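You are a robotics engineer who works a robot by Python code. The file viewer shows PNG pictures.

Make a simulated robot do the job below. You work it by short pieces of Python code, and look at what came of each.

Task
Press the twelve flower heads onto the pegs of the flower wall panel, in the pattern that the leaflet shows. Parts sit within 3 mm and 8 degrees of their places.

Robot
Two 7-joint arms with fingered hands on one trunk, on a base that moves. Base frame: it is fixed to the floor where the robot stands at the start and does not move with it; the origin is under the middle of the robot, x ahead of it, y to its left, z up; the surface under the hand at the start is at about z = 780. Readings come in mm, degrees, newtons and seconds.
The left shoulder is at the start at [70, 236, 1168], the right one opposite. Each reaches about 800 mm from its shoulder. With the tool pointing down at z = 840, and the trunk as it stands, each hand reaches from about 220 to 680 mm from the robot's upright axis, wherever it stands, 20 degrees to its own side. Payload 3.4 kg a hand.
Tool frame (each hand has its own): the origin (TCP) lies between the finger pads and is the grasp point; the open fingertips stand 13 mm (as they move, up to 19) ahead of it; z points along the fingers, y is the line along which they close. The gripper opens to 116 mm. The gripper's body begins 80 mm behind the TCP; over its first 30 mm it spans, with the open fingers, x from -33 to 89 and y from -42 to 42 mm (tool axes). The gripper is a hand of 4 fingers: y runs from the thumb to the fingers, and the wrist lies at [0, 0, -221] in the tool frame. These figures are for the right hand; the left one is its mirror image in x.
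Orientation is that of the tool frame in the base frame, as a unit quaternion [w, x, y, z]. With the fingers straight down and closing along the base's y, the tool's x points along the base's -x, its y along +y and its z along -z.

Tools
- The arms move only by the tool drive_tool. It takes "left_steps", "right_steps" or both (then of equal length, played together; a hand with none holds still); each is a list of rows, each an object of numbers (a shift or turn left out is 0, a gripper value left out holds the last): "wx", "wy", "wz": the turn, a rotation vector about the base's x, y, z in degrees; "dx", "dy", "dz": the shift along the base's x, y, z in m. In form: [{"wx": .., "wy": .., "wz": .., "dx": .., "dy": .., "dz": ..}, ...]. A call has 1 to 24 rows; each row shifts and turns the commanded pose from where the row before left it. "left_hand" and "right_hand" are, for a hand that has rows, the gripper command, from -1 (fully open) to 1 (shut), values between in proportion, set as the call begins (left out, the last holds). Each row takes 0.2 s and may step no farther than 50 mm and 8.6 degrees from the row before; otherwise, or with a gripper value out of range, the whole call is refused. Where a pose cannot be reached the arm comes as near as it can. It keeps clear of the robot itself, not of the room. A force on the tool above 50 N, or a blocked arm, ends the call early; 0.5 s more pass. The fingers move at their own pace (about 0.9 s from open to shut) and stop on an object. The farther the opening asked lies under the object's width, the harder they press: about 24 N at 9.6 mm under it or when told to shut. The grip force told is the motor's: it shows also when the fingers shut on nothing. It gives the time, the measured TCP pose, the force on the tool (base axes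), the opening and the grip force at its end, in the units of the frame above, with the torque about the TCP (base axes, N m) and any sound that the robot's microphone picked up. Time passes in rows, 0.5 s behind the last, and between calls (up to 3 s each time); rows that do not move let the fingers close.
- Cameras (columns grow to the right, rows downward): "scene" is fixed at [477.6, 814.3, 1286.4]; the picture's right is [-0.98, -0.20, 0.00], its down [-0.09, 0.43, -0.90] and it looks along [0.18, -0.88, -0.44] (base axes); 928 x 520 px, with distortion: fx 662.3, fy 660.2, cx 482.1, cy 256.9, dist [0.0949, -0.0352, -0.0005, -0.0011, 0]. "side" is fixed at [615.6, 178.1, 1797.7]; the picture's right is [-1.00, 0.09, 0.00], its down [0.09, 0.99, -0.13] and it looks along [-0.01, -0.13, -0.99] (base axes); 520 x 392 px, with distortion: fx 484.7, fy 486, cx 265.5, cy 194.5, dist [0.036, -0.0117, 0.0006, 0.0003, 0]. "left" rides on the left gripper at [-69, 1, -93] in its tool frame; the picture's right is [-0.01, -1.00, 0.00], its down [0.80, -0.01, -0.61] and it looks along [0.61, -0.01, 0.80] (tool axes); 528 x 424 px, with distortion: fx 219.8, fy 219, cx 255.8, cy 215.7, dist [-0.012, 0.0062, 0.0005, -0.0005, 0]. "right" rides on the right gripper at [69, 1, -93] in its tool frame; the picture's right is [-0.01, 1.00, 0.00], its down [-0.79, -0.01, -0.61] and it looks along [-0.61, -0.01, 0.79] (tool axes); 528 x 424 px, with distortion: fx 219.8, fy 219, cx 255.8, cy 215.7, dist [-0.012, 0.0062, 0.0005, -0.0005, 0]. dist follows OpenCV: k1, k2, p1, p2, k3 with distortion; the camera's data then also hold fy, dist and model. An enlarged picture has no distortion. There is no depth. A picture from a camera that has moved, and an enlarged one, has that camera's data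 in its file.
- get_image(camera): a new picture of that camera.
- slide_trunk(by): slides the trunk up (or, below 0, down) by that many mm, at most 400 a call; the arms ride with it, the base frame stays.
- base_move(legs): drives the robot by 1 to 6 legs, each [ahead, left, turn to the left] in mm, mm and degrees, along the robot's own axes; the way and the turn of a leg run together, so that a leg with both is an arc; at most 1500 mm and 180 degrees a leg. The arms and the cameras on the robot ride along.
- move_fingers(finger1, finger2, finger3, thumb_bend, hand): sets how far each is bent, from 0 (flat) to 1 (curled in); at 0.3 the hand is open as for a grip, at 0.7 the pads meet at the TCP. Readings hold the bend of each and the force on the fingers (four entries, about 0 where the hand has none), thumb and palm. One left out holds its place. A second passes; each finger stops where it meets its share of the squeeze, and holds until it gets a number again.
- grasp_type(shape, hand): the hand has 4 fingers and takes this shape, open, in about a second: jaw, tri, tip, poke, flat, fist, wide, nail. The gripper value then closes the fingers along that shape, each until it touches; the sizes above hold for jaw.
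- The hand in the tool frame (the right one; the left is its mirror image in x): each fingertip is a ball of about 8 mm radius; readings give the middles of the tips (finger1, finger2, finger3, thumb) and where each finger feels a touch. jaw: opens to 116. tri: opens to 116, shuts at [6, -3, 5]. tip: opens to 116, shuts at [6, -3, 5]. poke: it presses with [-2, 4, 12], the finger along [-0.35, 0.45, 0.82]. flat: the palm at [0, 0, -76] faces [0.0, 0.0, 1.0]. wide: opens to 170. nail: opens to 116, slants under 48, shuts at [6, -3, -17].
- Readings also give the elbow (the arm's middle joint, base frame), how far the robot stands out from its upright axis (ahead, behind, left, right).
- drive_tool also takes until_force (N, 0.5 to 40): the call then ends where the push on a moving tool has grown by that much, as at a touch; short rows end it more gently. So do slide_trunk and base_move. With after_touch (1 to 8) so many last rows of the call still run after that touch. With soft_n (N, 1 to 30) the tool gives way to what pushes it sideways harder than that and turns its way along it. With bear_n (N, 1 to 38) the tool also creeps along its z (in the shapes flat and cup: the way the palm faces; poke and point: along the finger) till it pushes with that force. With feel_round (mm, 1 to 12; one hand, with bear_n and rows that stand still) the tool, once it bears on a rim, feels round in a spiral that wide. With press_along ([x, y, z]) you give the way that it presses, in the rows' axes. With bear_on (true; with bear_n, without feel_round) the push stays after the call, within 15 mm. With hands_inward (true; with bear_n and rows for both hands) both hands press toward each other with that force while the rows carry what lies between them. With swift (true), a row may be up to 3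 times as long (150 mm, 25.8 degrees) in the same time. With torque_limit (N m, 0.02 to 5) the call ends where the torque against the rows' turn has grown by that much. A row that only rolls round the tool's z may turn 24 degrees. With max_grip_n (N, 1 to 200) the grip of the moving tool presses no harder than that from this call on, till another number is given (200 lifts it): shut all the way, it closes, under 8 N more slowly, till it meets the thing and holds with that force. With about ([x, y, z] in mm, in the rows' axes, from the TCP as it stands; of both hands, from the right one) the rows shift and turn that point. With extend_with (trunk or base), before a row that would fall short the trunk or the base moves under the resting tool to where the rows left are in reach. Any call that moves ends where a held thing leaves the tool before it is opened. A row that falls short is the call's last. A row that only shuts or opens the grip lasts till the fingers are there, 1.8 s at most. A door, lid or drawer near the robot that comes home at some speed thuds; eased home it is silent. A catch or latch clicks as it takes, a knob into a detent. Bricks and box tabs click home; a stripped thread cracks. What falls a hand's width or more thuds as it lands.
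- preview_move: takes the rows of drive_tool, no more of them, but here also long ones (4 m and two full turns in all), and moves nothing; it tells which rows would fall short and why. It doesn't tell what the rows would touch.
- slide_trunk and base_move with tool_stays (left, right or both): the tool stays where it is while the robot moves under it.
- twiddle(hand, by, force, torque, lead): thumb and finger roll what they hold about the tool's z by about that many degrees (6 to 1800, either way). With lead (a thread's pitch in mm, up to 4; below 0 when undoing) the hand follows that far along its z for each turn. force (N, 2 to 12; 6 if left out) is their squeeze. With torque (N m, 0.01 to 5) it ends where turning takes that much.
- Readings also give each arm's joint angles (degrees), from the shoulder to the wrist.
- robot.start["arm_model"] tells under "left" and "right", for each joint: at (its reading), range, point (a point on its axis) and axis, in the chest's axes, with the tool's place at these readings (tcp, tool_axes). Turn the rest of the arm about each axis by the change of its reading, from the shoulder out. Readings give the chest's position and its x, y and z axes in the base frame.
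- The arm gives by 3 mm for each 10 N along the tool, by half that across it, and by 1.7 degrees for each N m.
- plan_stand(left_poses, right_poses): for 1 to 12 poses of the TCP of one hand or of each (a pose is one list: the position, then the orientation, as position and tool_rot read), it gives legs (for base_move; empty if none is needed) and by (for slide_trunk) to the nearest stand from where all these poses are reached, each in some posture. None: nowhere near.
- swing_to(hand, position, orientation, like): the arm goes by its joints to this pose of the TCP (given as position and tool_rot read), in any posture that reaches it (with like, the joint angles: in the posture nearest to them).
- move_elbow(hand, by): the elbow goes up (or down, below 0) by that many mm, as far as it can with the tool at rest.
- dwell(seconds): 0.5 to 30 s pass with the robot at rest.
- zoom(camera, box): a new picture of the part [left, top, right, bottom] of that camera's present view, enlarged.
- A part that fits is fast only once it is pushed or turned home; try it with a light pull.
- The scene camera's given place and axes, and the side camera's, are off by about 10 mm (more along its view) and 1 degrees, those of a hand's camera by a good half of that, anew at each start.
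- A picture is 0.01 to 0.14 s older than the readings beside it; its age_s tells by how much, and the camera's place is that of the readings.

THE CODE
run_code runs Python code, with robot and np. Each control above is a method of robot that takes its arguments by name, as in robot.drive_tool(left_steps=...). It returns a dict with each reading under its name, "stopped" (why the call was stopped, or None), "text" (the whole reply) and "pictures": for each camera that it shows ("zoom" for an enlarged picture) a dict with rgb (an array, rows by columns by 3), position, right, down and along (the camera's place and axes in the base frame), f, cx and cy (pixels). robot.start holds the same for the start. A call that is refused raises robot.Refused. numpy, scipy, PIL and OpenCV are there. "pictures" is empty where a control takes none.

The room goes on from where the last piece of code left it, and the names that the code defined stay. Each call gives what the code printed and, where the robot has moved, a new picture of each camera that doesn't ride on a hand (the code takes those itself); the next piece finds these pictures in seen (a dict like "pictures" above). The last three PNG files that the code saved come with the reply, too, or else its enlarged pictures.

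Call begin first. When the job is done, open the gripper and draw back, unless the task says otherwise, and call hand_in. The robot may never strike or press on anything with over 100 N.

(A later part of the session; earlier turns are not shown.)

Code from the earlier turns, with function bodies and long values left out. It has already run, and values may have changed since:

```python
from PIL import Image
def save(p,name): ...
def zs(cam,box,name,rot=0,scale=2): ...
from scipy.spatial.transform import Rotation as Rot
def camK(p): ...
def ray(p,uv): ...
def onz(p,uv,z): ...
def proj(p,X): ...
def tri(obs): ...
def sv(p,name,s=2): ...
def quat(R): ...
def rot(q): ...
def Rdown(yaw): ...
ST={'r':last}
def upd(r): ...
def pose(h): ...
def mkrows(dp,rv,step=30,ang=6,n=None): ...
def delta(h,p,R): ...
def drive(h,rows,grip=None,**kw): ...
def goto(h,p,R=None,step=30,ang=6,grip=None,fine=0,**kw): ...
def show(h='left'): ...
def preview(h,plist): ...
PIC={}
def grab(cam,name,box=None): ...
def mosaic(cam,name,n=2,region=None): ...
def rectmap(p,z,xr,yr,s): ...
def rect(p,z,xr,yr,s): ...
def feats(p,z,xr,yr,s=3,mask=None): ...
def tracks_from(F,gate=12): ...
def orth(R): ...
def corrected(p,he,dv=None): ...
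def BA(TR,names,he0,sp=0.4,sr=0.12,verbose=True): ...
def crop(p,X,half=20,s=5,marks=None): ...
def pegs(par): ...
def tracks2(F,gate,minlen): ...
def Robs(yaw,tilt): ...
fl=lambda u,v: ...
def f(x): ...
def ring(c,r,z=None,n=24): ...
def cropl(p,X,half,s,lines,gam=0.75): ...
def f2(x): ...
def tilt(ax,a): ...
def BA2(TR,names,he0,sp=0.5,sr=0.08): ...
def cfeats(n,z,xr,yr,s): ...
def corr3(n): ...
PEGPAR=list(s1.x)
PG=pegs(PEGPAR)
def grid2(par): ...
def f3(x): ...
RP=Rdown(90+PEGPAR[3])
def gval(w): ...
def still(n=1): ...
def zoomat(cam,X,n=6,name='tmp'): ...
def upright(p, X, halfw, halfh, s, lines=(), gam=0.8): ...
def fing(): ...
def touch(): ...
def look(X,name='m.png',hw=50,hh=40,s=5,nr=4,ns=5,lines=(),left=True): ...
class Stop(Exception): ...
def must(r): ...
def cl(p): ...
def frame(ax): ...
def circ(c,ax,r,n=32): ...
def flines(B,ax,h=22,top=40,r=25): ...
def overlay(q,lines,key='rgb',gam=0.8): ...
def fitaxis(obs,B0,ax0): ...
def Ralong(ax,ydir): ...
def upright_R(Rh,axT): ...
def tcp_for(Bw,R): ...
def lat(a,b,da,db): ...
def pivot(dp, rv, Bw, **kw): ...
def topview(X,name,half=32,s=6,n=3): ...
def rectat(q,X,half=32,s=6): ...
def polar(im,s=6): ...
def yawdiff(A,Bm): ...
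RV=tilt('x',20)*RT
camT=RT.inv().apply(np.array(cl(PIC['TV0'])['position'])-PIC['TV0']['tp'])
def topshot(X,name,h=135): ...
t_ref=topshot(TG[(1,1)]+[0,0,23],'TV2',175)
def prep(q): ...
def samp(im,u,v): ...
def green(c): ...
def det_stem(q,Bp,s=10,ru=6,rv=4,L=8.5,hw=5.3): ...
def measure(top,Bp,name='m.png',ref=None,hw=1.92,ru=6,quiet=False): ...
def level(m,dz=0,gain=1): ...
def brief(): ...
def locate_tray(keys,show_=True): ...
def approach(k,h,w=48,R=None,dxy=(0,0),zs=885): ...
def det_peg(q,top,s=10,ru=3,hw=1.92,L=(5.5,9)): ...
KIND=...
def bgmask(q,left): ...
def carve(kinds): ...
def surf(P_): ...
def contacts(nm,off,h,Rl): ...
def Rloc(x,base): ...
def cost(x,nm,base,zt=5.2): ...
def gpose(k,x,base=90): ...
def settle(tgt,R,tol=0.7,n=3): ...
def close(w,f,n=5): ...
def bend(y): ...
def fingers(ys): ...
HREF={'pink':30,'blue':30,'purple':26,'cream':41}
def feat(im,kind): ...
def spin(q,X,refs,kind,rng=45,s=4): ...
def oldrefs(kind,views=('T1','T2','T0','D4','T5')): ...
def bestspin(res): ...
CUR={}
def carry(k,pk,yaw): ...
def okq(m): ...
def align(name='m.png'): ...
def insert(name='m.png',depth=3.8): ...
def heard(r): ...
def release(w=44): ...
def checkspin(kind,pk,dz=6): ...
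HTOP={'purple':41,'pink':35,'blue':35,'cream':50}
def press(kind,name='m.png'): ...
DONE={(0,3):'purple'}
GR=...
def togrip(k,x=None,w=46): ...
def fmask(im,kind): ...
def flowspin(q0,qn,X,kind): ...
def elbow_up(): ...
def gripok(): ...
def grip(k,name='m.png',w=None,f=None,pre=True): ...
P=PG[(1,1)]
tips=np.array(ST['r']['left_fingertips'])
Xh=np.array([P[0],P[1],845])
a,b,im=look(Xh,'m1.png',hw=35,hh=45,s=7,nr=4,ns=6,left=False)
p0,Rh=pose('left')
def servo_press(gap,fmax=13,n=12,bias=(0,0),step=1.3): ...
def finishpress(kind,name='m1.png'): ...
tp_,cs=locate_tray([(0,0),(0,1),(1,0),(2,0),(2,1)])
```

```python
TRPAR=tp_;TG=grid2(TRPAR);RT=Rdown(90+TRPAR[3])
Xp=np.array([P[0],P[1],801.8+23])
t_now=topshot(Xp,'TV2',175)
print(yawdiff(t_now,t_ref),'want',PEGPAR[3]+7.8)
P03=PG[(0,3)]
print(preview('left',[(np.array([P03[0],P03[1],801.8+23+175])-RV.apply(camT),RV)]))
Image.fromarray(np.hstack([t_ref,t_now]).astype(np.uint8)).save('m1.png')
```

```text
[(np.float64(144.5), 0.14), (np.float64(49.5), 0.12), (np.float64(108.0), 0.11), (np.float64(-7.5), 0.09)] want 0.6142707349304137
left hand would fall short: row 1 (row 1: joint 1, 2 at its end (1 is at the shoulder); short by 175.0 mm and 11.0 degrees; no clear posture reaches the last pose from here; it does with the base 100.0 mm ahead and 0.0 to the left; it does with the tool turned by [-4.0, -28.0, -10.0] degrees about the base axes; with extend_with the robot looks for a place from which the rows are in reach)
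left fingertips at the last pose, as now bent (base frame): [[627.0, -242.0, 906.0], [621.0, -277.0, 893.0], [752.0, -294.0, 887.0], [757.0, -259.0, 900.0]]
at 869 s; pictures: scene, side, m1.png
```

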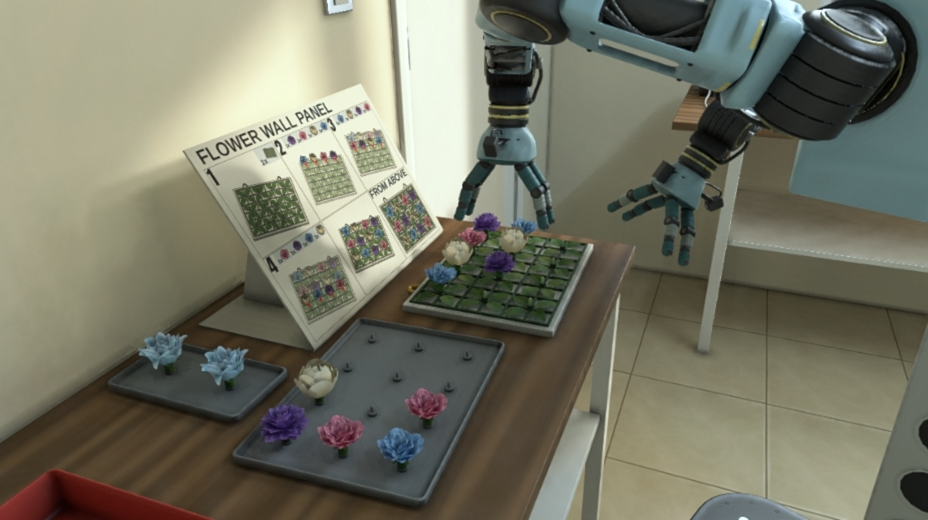

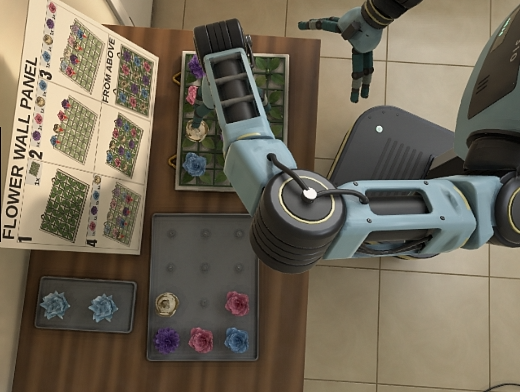

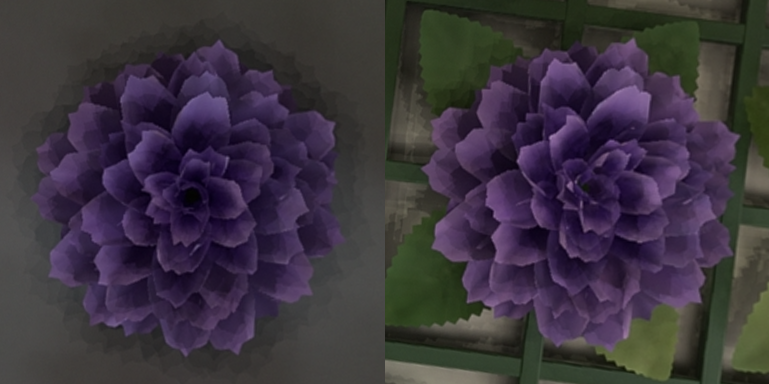

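```python
Rg=Rot.from_euler('z',-8,degrees=True)*RP
must(goto('left',(P[0],P[1],897),Rg,grip=gval(46)));elbow_up()
must(goto('left',(P[0],P[1],868),Rg,step=10,fine=1))
tgt=np.array([P[0],P[1],801.8+30])
must(goto('left',tgt+[0,0,4],Rg,step=5,until_force=2.5));settle(tgt,Rg,n=4)
close(30,2);close(27,4.8,4);brief()
e0=checkspin('purple',(1,1),dz=0)
for i in range(3):
    r=drive('left',mkrows([0,0,0],[0,0,2.7],n=3)+still(2),torque_limit=0.12)
    print(r['left_ft_torque'],heard(r));brief();e=checkspin('purple',(1,1),dz=0)
    if r['stopped']: break
a,b,im=look(np.array([P[0],P[1],820]),'m1.png',hw=35,hh=32,s=6,nr=5,ns=6,left=True)
```

```text
err [-0.62  0.66  0.  ]
z 831.9 F [-0.62, -0.24, 0.03] w 34.6 g 5.0 ff [2.8, 2.5, 3.2, 0.1, 2.0, 0.1] tz [7.7, 5.4, 5.4, 5.0] tipz [4.2, 4.1, 4.4, 4.0]
spin error -8.6 0.27
[0.02, -0.02, -0.03] []
z 831.6 F [-0.39, 0.2, 1.58] w 34.8 g 5.3 ff [3.2, 2.5, 3.7, 0.0, 2.1, 0.0] tz [6.2, 4.4, 6.0, 5.1] tipz [4.2, 4.1, 4.1, 4.0]
spin error -6.6 0.26
[0.0, -0.01, -0.03] []
z 832.4 F [-0.65, -0.55, 1.67] w 35.4 g 5.1 ff [3.2, 2.8, 4.2, 0.1, 1.7, 0.0] tz [7.3, 5.0, 5.5, 5.0] tipz [4.2, 4.1, 4.1, 4.0]
spin error -4.6 0.26
[-0.02, 0.02, -0.05] []
z 832.1 F [-0.35, -0.57, 3.1] w 35.4 g 5.1 ff [4.4, 2.9, 3.9, 0.0, 1.8, 0.0] tz [6.9, 5.0, 5.8, 5.2] tipz [4.2, 4.1, 4.1, 3.6]
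spin error -1.6 0.26
at 882 s; pictures: scene, side, m1.png
```

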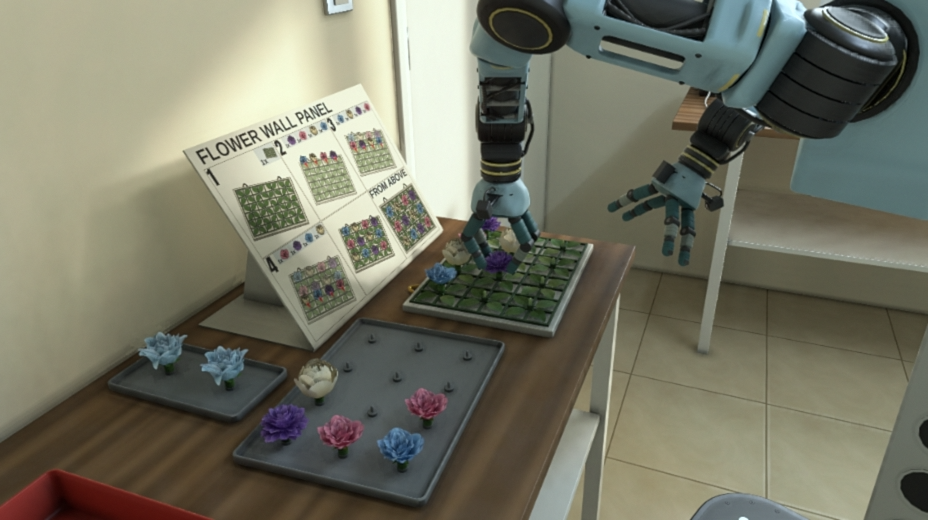

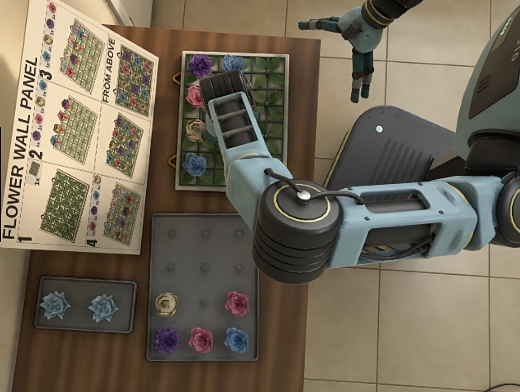

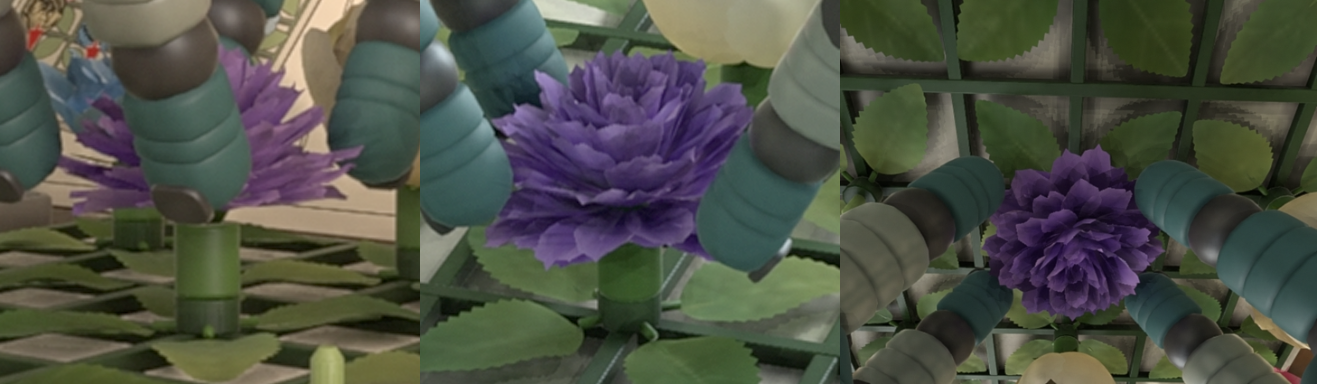

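```python
drive('left',still(4),grip=gval(46));brief()
must(drive('left',mkrows([0,0,28],[0,0,0],step=4),until_force=2.5))
must(goto('left',(P[0],P[1],899),RP,step=10))
e=checkspin('purple',(1,1),dz=0);elbow_up()
a,b,im=look(np.array([P[0],P[1],820]),'m1.png',hw=35,hh=32,s=6,nr=5,ns=6,left=True)
k=(1,0);togrip(k);yaw=grip(k,'m2.png');gripok()
```

```text
z 830.8 F [-0.29, -0.16, 1.22] w 45.9 g 0.0 ff [0.1, 0.1, 0.0, 0.0, 0.0, 0.0] tz [] tipz [3.8, 4.6, 4.2, 4.6]
spin error -2.6 0.77
err [-0.49  0.41  0.49]
z 820.6 F [0.18, 0.0, -0.07] w 27.2 g 5.0 ff [5.4, 0.5, 4.8, 0.0, 0.9, 0.0] tz [4.1, 3.5, 1.4, 3.9] tipz [3.7, 3.2, 3.5, 4.3]
yaw old refs -18.8059977953364 0.65 pre-grip ref -17.1054137127185 0.72 tray -6.105413712718503
Traceback (most recent call last):
  File "code132", line 7, in <module>
    k=(1,0);togrip(k);yaw=grip(k,'m2.png');gripok()
                                           ~~~~~~^^
  File "code100", line 5, in gripok
    if min(ff)<0.6 or sum(ff)<7.5: raise Stop('weak grip')
                                   ^^^^^^^^^^^^^^^^^^^^^^^
Stop: weak grip
at 899 s; pictures: scene, side, m1.png, m2.png
```

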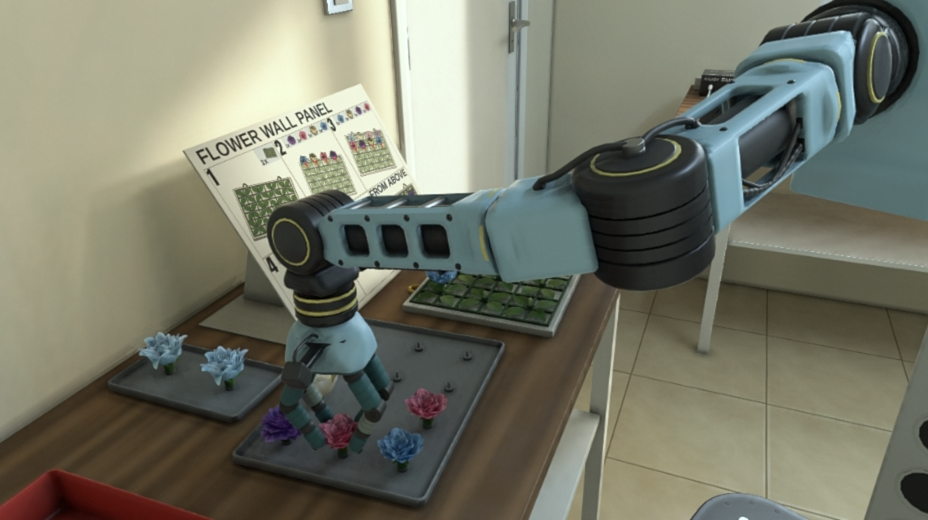

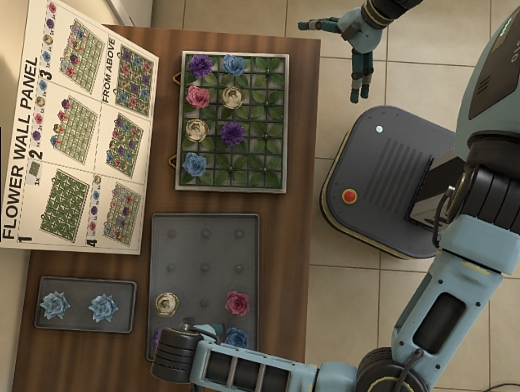

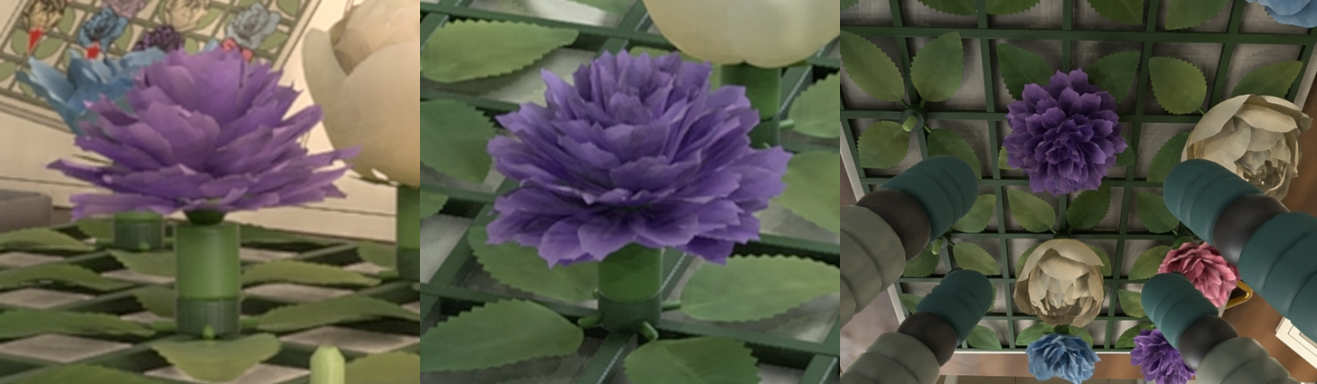

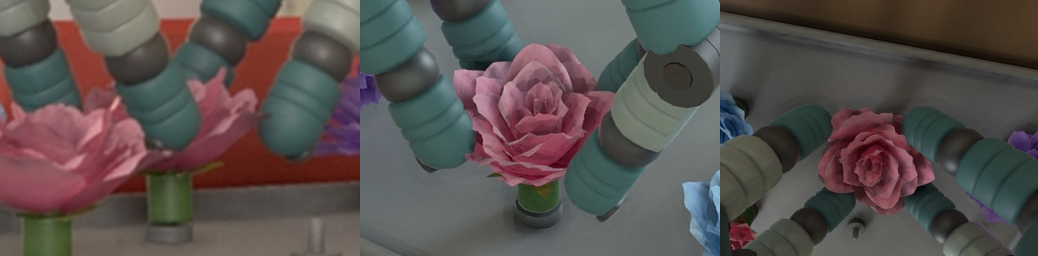

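```python
touch()
drive('left',still(4),grip=gval(46));brief()
c=TG[k];X=c+[0,0,HREF['pink']]
a,b,im=look(c+[0,0,26],'m1.png',hw=45,hh=32,s=5,nr=5,ns=5)
print(spin(cl(PIC['ltmp']),X,[(cl(PIC['lpre']),X,TRPAR[3])],'pink'))
```

```text
z 820.6 w 27.2 ff [5.4, 0.5, 4.8, 0.0, 0.9, 0.0] F [0.18, 0.0, -0.07] 
  tips [[-18.7, 22.5, 3.7], [20.0, 15.3, 3.2], [19.0, -23.4, 3.5], [-19.0, -18.0, 4.3]] 
  touch [[-17.2, 17.8, 4.1], [15.3, 12.5, 3.5], [16.0, -17.8, 1.4], [-17.1, -15.5, 3.9]]
z 820.6 F [-0.03, -0.27, -0.04] w 46.1 g 0.0 ff [0.0, 0.0, 0.0, 0.1, 0.1, 0.1] tz [] tipz [5.1, 5.4, 4.9, 4.8]
[(np.float64(-16.1054137127185), 0.84)]
at 900 s; pictures: scene, side, m1.png
```

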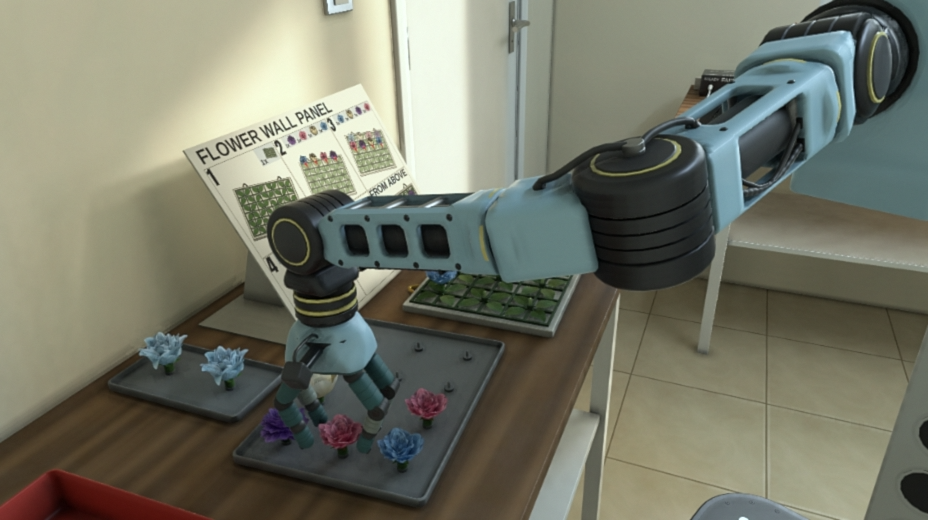

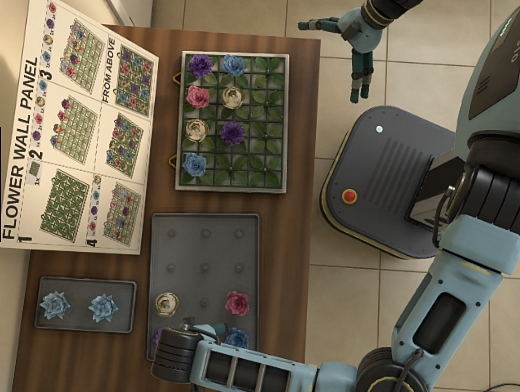

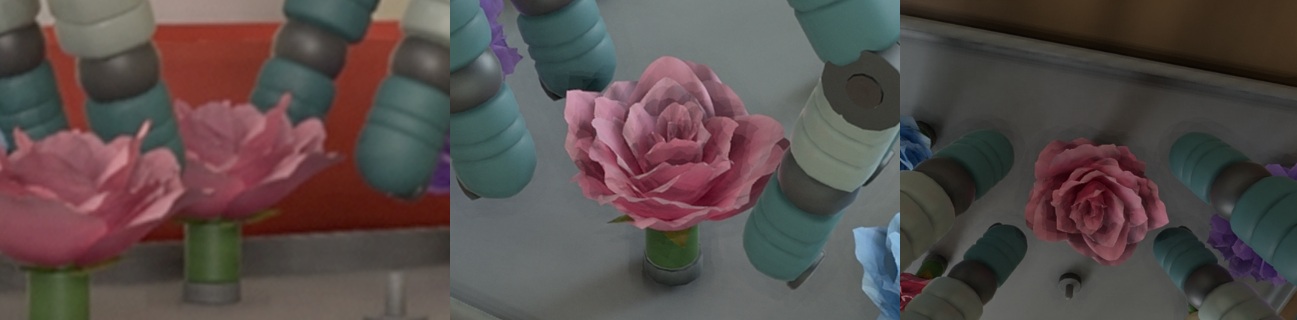

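```python
def gpose2(k,x,yawF):
    Rt=Rot.from_euler('z',yawF,degrees=True)
    return TG[k]+Rt.apply([x[0],x[1],x[2]]),Rt*Rloc(x,90)
def grip2(k,yawF,name='m1.png',w=None,f=None):
    kind=KIND[k];c=TG[k];w=GR[kind][1] if w is None else w;f=GR[kind][2] if f is None else f
    ref0=cl(grab('left','lpre',[132,80,396,292]))
    close(w,2);close(w,f,4);brief()
    a,b,im=look(c+[0,0,26],name,hw=45,hh=32,s=4,nr=5,ns=5)
    X=c+[0,0,HREF[kind]]
    y,sc=bestspin(spin(cl(PIC['ltmp']),X+[0,0,1],oldrefs(kind),kind))
    y2,sc2=spin(cl(PIC['ltmp']),X+[0,0,1],[(ref0,X,yawF)],kind)[0]
    print('yaw old refs',y,sc,'pre-grip ref',y2,sc2,'before',yawF);print(ST['r']['left_fingertips'])
    return y2
yawF=-16.1
tgt,Rg=gpose2(k,GR['pink'][0]+[0,0,0.5,0,0,0],yawF)
settle(tgt,Rg,n=4)
yaw=grip2(k,yawF);gripok()
```

```text
err [ 0.35 -0.43 -1.61]
z 819.1 F [0.23, -0.01, -0.05] w 31.6 g 2.8 ff [3.8, 0.8, 2.9, 0.0, 1.2, 0.0] tz [2.7, 3.7, 4.3, 5.5] tipz [5.0, 3.5, 3.8, 4.5]
yaw old refs -22.8059977953364 0.77 pre-grip ref -21.1 0.88 before -16.1
[[-19.4, 24.5, 5.0], [18.8, 21.1, 3.5], [19.1, -23.6, 3.8], [-19.8, -22.0, 4.5]]
dz [-2.3  0.2  0.5  1. ] mean -0.7
at 907 s; pictures: scene, side, m1.png
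```

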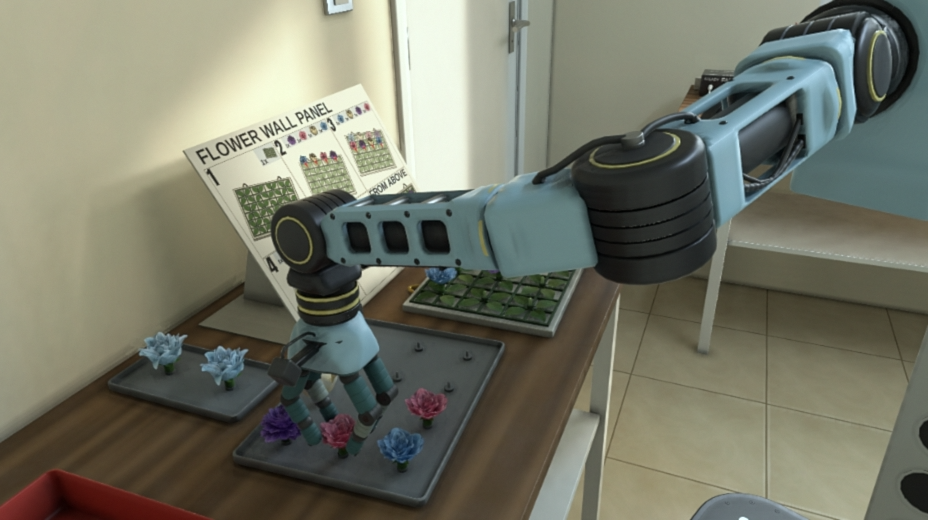

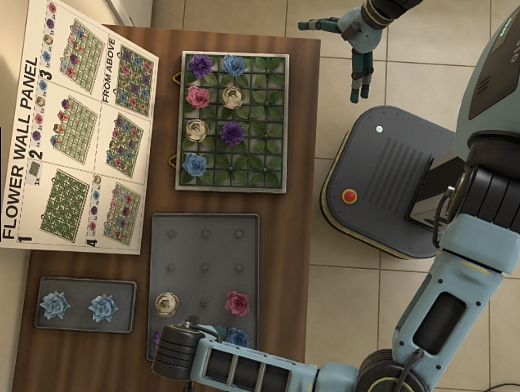

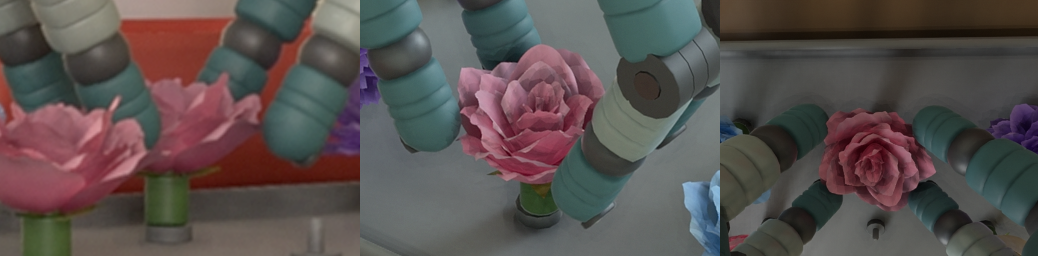

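```python
carry(k,(1,0),yaw-2);m=align('m1.png')
```

```text
z 832.4 F [0.4, -0.6, 0.1] w 30.9 g 3.3 ff [3.6, 1.0, 2.9, 0.0, 1.4, 0.0] tz [3.0, 4.6, 4.1, 5.3] tipz [5.0, 3.5, 3.8, 4.5]
z 851.7 F [-0.4, 0.2, -0.5] w 31.5 g 3.4 ff [3.3, 0.7, 2.5, 0.0, 1.2, 0.0] tz [2.2, 2.5, 3.1, 4.7] tipz [4.5, 4.9, 4.3, 4.5]
off [-1.12 -0.74] lean [2.77 1.39] gap 9.6 q [3.79 3.66 2.6  1.82] tcp [653.5 -20.1 851.7] F [-0.4, 0.2, -0.5] w 31.5
off [0.15 1.42] lean [-2.33 -1.06] gap 6.2 q [3.89 3.37 2.57 1.81] tcp [650.8 -19.2 847.7] F [0.7, -0.6, 0.0] w 31.5
off [0.43 0.25] lean [-2.15  0.51] gap 5.0 q [3.83 3.43 2.65 1.77] tcp [652.1 -21.  847.6] F [0.7, 0.1, 0.3] w 31.5
off [ 0.61 -0.22] lean [-1.06 -2.24] gap 2.3 q [3.79 3.54 2.73 1.79] tcp [652.6 -21.9 844.8] F [0.0, -0.7, 0.0] w 31.4
at 922 s; pictures: scene, side, m1.png
```

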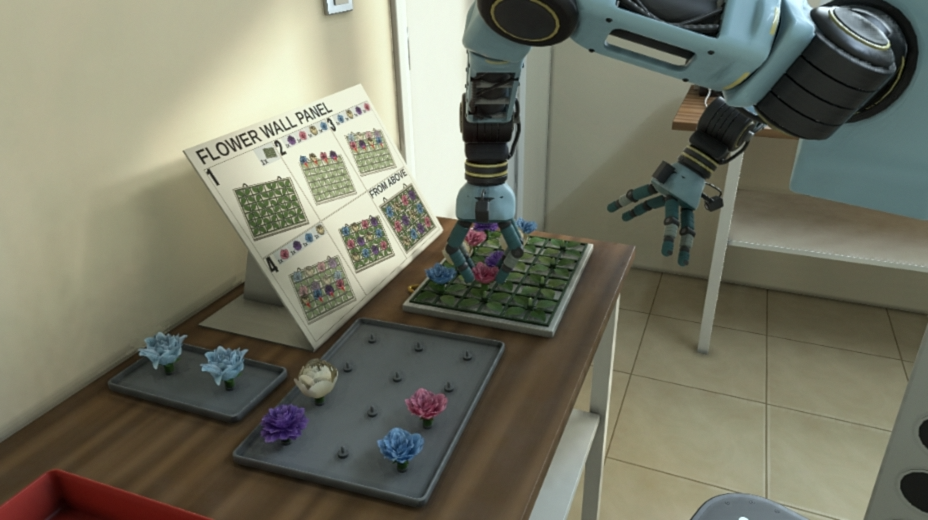

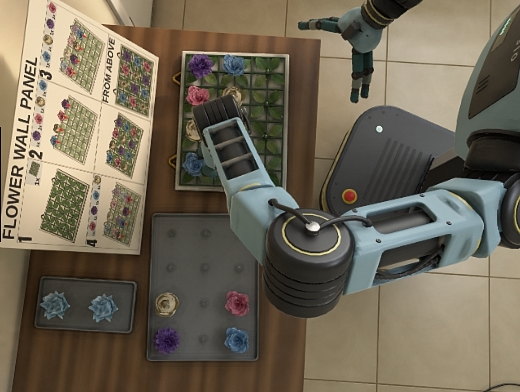

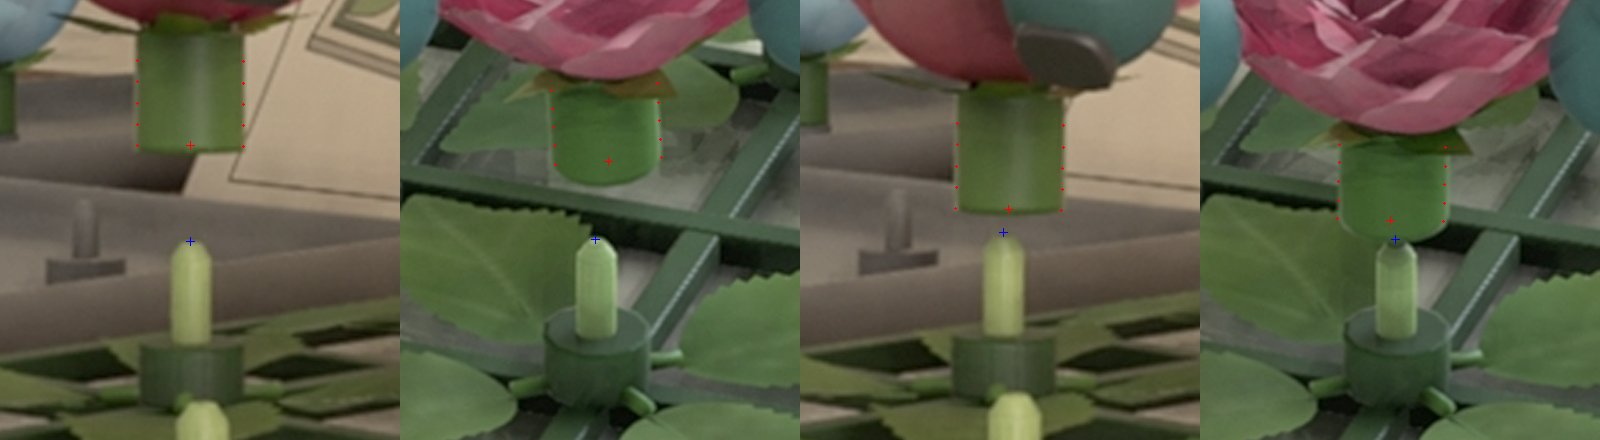

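```python
insert('m2.png');release();e=checkspin('pink',(1,0));elbow_up()
top=CUR['top'];m=measure(top,top+[0,0,CUR['m']['gap']],name='m1.png',ru=2.5)
```

```text
gap 0.9 off [-0.91 -0.47] lean [2. 2.] F [-0.16, 0.08, 0.05] w 31.5 ff [3.1, 0.8, 2.6, 0.0, 1.2, 0.0] q [3.8 3.6 2.7 1.8]
gap 0.9 off [-0.84 -0.42] lean [1. 1.] F [0.1, 0.19, -0.4] w 31.5 ff [3.3, 0.8, 2.6, 0.0, 1.4, 0.1] q [3.7 3.6 2.7 1.8]
gap 0.2 off [ 0.89 -0.5 ] lean [-2.  1.] F [-0.11, -0.09, -0.36] w 31.2 ff [3.2, 0.7, 2.8, 0.1, 1.6, 0.0] q [3.7 3.5 2.6 1.8]
gap 0.7 off [0.76 0.1 ] lean [-3. -3.] F [0.26, 0.04, -0.21] w 31.2 ff [3.2, 0.8, 2.8, 0.0, 1.6, 0.0] q [3.7 3.5 2.6 1.8]
gap -0.2 off [ 0.87 -0.38] lean [-4. -0.] F [-0.17, -0.05, 0.03] w 31.2 ff [3.3, 0.7, 2.8, 0.0, 1.6, 0.1] q [3.7 3.5 2.6 1.8]
gap -1.5 off [-0.03 -0.13] lean [-1.  1.] F [0.85, 0.5, 0.41] w 31.2 ff [3.2, 0.9, 3.1, 0.0, 2.3, 0.0] q [3.8 3.4 2.7 1.8]
gap -2.3 off [-0.02  0.05] lean [-1. -1.] F [2.06, 0.17, 1.75] w 31.8 ff [4.2, 1.2, 3.7, 0.1, 2.7, 0.1] q [3.7 3.5 2.6 1.7]
gap -3.1 off [0.35 0.37] lean [-2. -1.] F [1.99, -0.62, 2.12] w 31.9 ff [4.1, 1.3, 3.8, 0.1, 2.5, 0.0] q [3.7 3.5 2.5 1.6]
gap -3.6 off [-0.54 -0.35] lean [-3. -1.] F [1.69, 0.01, 2.07] w 31.5 ff [3.8, 1.3, 3.1, 0.1, 2.9, 0.0] q [3.7 3.5 2.4 1.5]
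gap -4.3 off [-0.62 -0.37] lean [-2. -0.] F [1.46, 0.83, 2.84] w 30.9 ff [3.8, 1.1, 2.8, 0.1, 2.9, 0.0] q [3.8 3.4 2.3 1.4]
spin error -4.6 0.73
off [-0.62 -0.35] lean [-2.33 -1.06] gap -4.2 q [3.66 3.37 2.24 1.41] tcp [652.5 -19.3 896.2] F [0.2, 0.7, 0.7] w 45.0
at 936 s; pictures: scene, side, m2.png, m1.png
```

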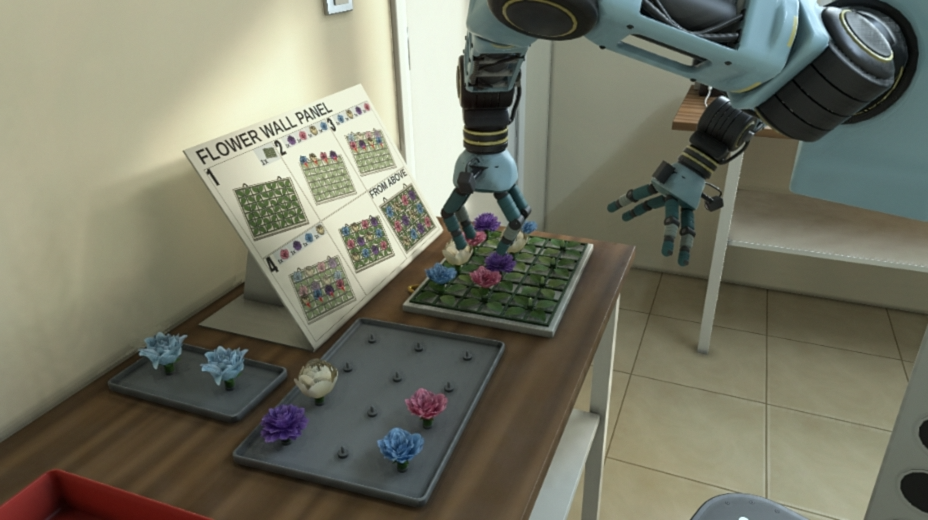

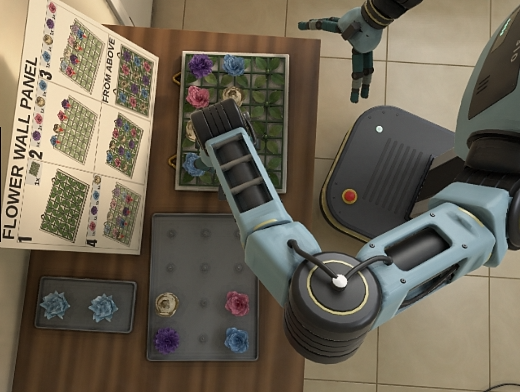

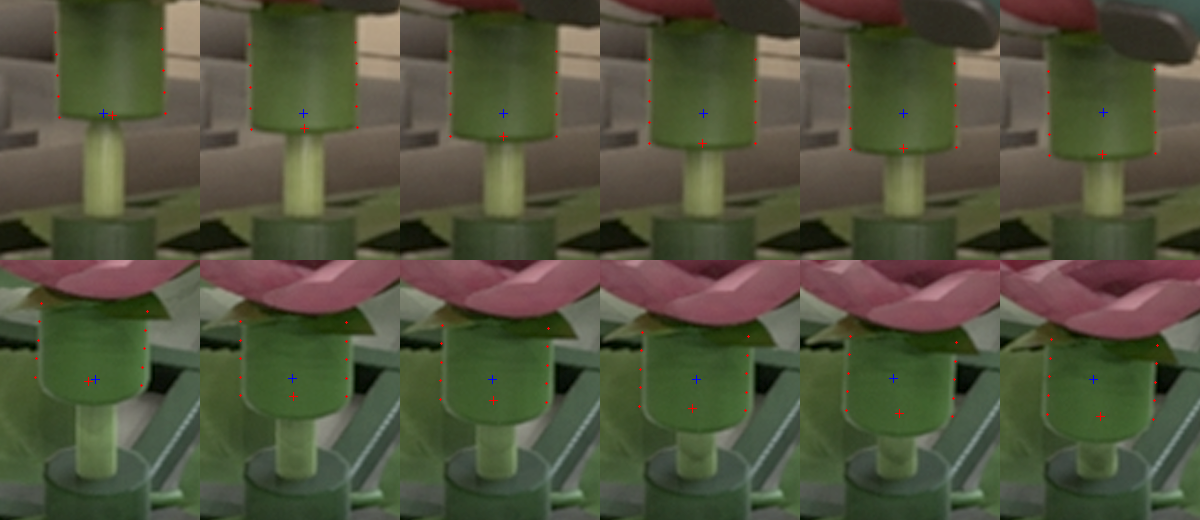

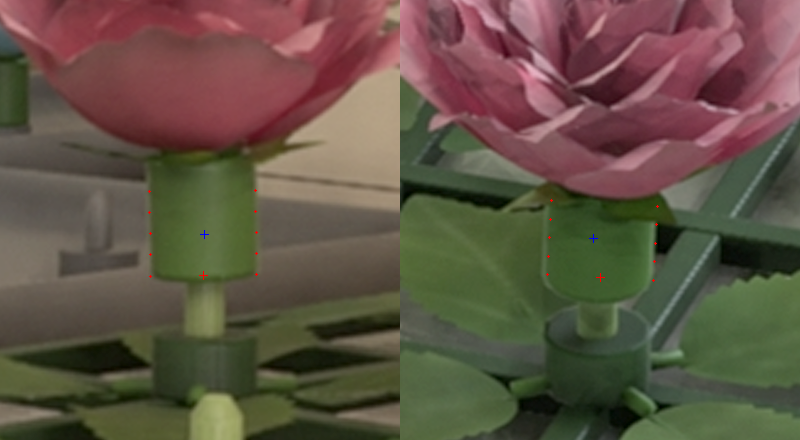

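```python
def press2(kind,name='m1.png'):
    P=PG[CUR['pk']]
    upd(robot.grasp_type(shape='poke',hand='left'))
    z=807.8+HTOP[kind]+16+4
    must(goto('left',(P[0]-2,P[1],z),RP,step=6,fine=2))
    r=drive('left',mkrows([0,0,-10],[0,0,0],step=1),until_force=1.5);brief()
    snap=False;Fm=np.zeros(3)
    for i in range(14):
        latv=np.clip(0.5*Fm[:2],-1,1) if (Fm[2]>2 and np.hypot(*Fm[:2])>0.6) else np.zeros(2)
        dz=-1.7 if Fm[2]<10 else -0.3
        r=must(drive('left',mkrows([latv[0],latv[1],dz],[0,0,0],n=2)+still(2)));Fm=np.array(r['left_mean force'])
        print('z %.1f'%r['left_position'][2],Fm,heard(r),end=' | ')
        if heard(r): snap=True
        if (snap and Fm[2]>9.5) or Fm[2]>15 or np.hypot(*Fm[:2])>4.5: break
    print()
    if not snap:
        must(drive('left',mkrows([0,0,10],[0,0,0],step=3)))
        look(np.array([P[0],P[1],820]),name,hw=35,hh=32,s=6,nr=5,ns=6,left=False);raise Stop('no snap')
    finishpress(kind,name)
    SP[CUR['pk']]=checkspin(kind,CUR['pk'],dz=0)
SP={(1,1):-2.6}
press2('pink')
```

```text
STOPPED stopped in row 8 (left hand): the force on the tool changed by as much as was asked; the commanded pose now lies on the row's line, as far along as the tool got
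z 860.2 F [-0.2, 0.4, -0.4] w 0.0 g 0.1 ff [0.0, 0.0, 0.0, 0.0, 0.1, 0.0] tz [] tipz [-20.8, -21.6, -20.0, 5.3]
z 860.3 [0.25 0.37 3.31] [] | z 858.8 [0.17 0.77 4.53] [] | z 857.7 [0.59 0.49 5.98] [] | z 856.2 [0.56 0.98 6.96] [] | z 855.0 [0.74 0.49 6.25] ['heard: snap'] | z 854.1 [1.19 0.64 6.27] [] | z 853.2 [0.8  1.17 8.61] [] | z 851.8 [ 1.96  0.15 12.75] [] | 
spin error 0.4 0.7
at 955 s; pictures: scene, side, m1.png
```

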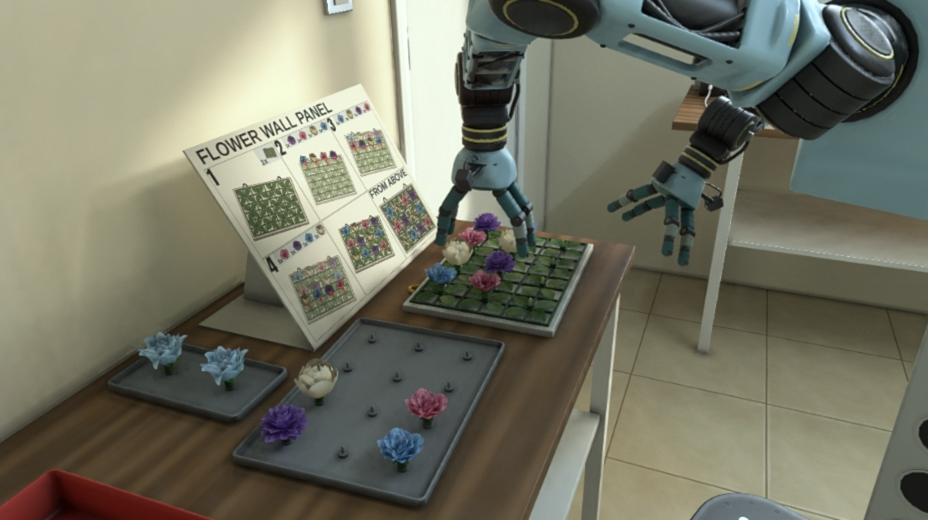

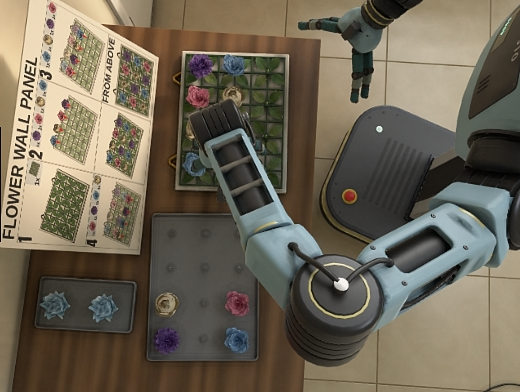

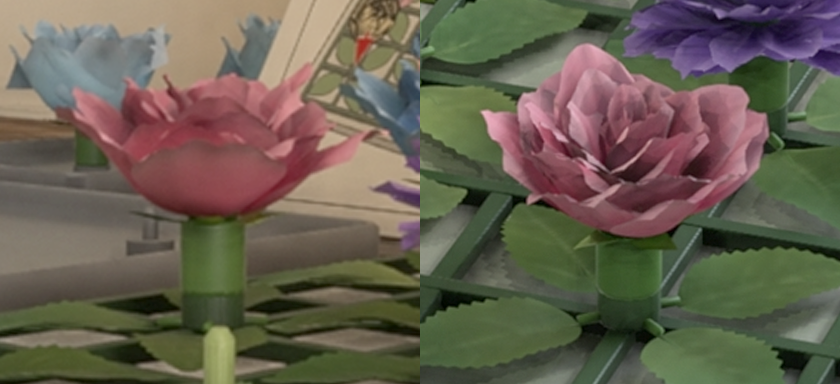

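```python
p0,Rh=pose('right');print(p0+Rh.apply(np.array(ST['r']['right_fingertips'])))
for j in range(4): print(j,PG[(2,j)])
ims=[]
for j in (3,2,1,0):
    X=PG[(2,j)]+[0,0,5]
    qa_=upright(zoomat('right',X,6),X,20,22,8);qb_=upright(zoomat('scene',X,6),X,20,22,8)
    ims.append(np.vstack([qa_['view'],qb_['view']]))
Image.fromarray(np.hstack(ims)).save('m1.png')
Image.fromarray(np.asarray(robot.get_image(camera='right')['pictures']['right']['rgb']).astype(np.uint8)).resize((1056,848)).save('m2.png')
P=PG[(2,3)]
print(preview('left',[((P[0],P[1],900),RP),((P[0],P[1],840),Rot.from_euler('z',15,degrees=True)*RP)]))
```

```text
[[ 365.46 -141.18  829.37]
 [ 393.19 -126.35  850.38]
 [ 481.09 -288.8   850.05]
 [ 454.22 -304.17  828.17]]
0 [582.68  -8.76 809.64]
1 [573.9  -78.39 809.64]
2 [ 565.12 -148.01  809.64]
3 [ 556.34 -217.63  809.64]
left hand would fall short: row 1, 2 (row 1: joint 1, 2 at its end (1 is at the shoulder); short by 79.0 mm and 0.0 degrees; another posture of the arm reaches the last pose; with extend_with the robot looks for a place from which the rows are in reach)
left fingertips at the last pose, as now bent (base frame): [[490.0, -208.0, 836.0], [496.0, -246.0, 836.0], [622.0, -228.0, 836.0], [617.0, -191.0, 835.0]]
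at 955 s; pictures: scene, side, m1.png, m2.png
```

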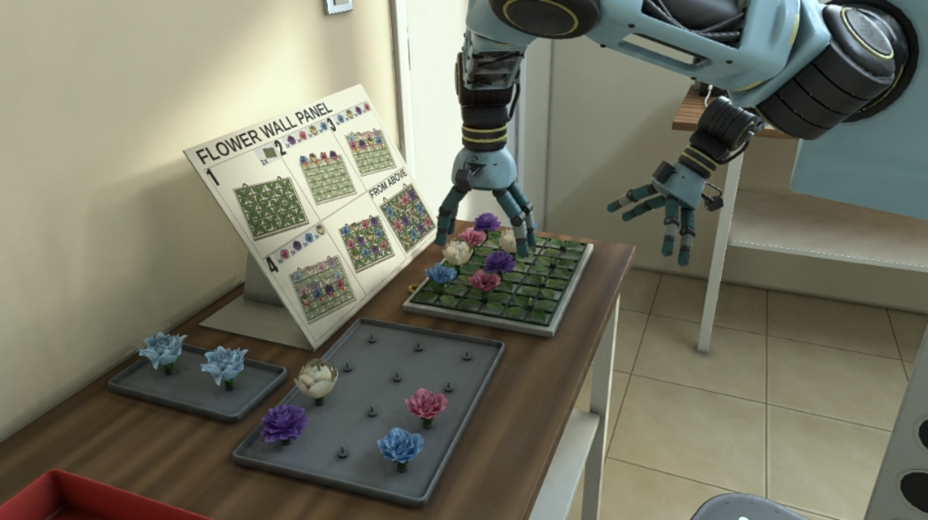

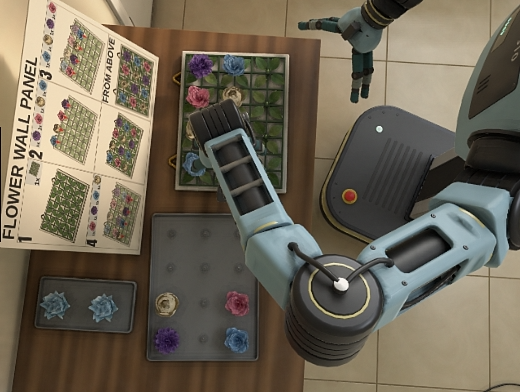

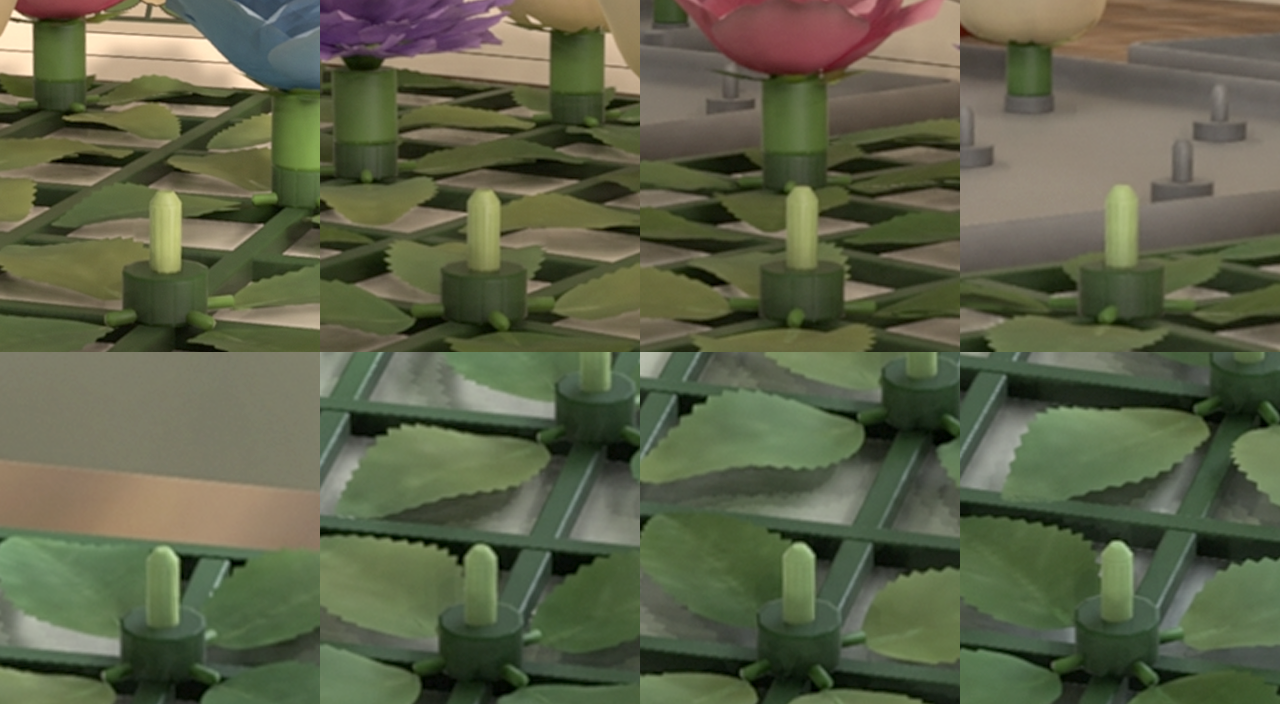

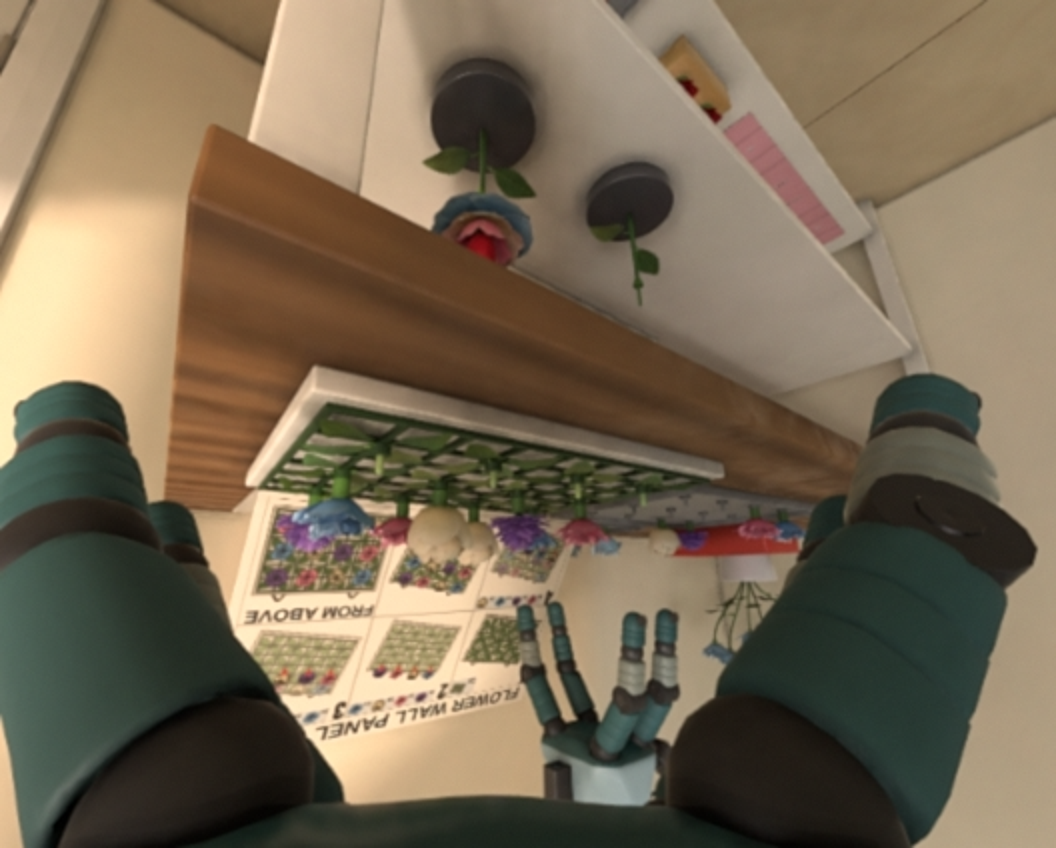

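```python
def pv(plist,n=5):
    p0,Rc=pose('left');rows=[]
    for p,R in plist:
        rows+=mkrows(np.array(p)-p0,(R*Rc.inv()).as_rotvec(degrees=True),n=n);p0,Rc=np.array(p,float),R
    return robot.preview_move(left_steps=rows)['text'].split('\nleft fingertips')[0]
tgt,Rg=gpose((2,1),GR['pink'][0])
for dy in (0,5,13):
    Rp=Rot.from_euler('z',dy,degrees=True)*Rg
    print(dy,pv([((tgt[0],tgt[1],895),Rg),((P[0],P[1],897),Rp),((P[0],P[1],838),Rp)],8))
print('press',pv([((P[0],P[1],900),RP),((P[0],P[1],850),RP)],12))
print(ST['r']['left_joint angles'],[j['range'] for j in robot.start['arm_model']['left']['joints']] if 'joints' in robot.start['arm_model']['left'] else robot.start['arm_model']['left'])
```

```text
0 left hand would fall short: row 15, 16, 17, 18, 19, 20, 21, 22, 23, 24 (row 15: joint 1, 2 at its end (1 is at the shoulder); short by 32.0 mm and 0.0 degrees; another posture of the arm reaches the last pose; with extend_with the robot looks for a place from which the rows are in reach)
5 left hand would fall short: row 15, 16, 17, 18, 19, 20, 21, 22, 23, 24 (row 15: joint 1, 2 at its end (1 is at the shoulder); short by 32.0 mm and 0.0 degrees; another posture of the arm reaches the last pose; with extend_with the robot looks for a place from which the rows are in reach)
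13 left hand would fall short: row 15, 16, 17, 18, 19, 20, 21, 22, 23, 24 (row 15: joint 1, 2 at its end (1 is at the shoulder); short by 30.0 mm and 1.0 degrees; another posture of the arm reaches the last pose; with extend_with the robot looks for a place from which the rows are in reach)
press left hand would fall short: row 8, 9, 10, 11, 12, 15, 18, 20, 22, 24 (row 8: joint 1, 2 at its end (1 is at the shoulder); short by 4.0 mm and 0.0 degrees; another posture of the arm reaches the last pose; with extend_with the robot looks for a place from which the rows are in reach)
[-50.0, 128.6, 32.5, 109.8, -73.5, 60.6, 64.9] {'at': [74.77, 58.21, -53.19, 94.67, -96.71, 114.06, -57.57], 'range': [[-66.0, 170.0], [-23.0, 147.0], [-147.0, 147.0], [2.0, 144.0], [-164.0, 164.0], [-115.0, 115.0], [-172.0, 172.0]], 'point': [[66.2, 168.2, 0.5], [66.2, 235.1, 0.5], [108.0, 304.8, -10.7], [228.7, 455.5, -25.2], [319.8, 431.2, 11.8], [478.4, 330.1, 96.7], [478.7, 330.1, 41.7]], 'axis': [[0.0, -1.0, -0.0009], [0.2596, -0.0008, 0.9657], [-0.5088, -0.8501, 0.136], [0.2839, -0.3149, -0.9057], [-0.7686, 0.49, -0.4113], [0.5362, 0.8441, 0.0037], [-0.0053, -0.001, 1.0]], 'slides': [False, False, False, False, False, False, False], 'tcp': [479.5, 330.3, -124.7], 'tool_axes': [[-1.0, -0.0001, -0.0053], [-0.0001, 1.0, 0.001], [0.0053, 0.001, -1.0]]}
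at 955 s; pictures: scene, side
```

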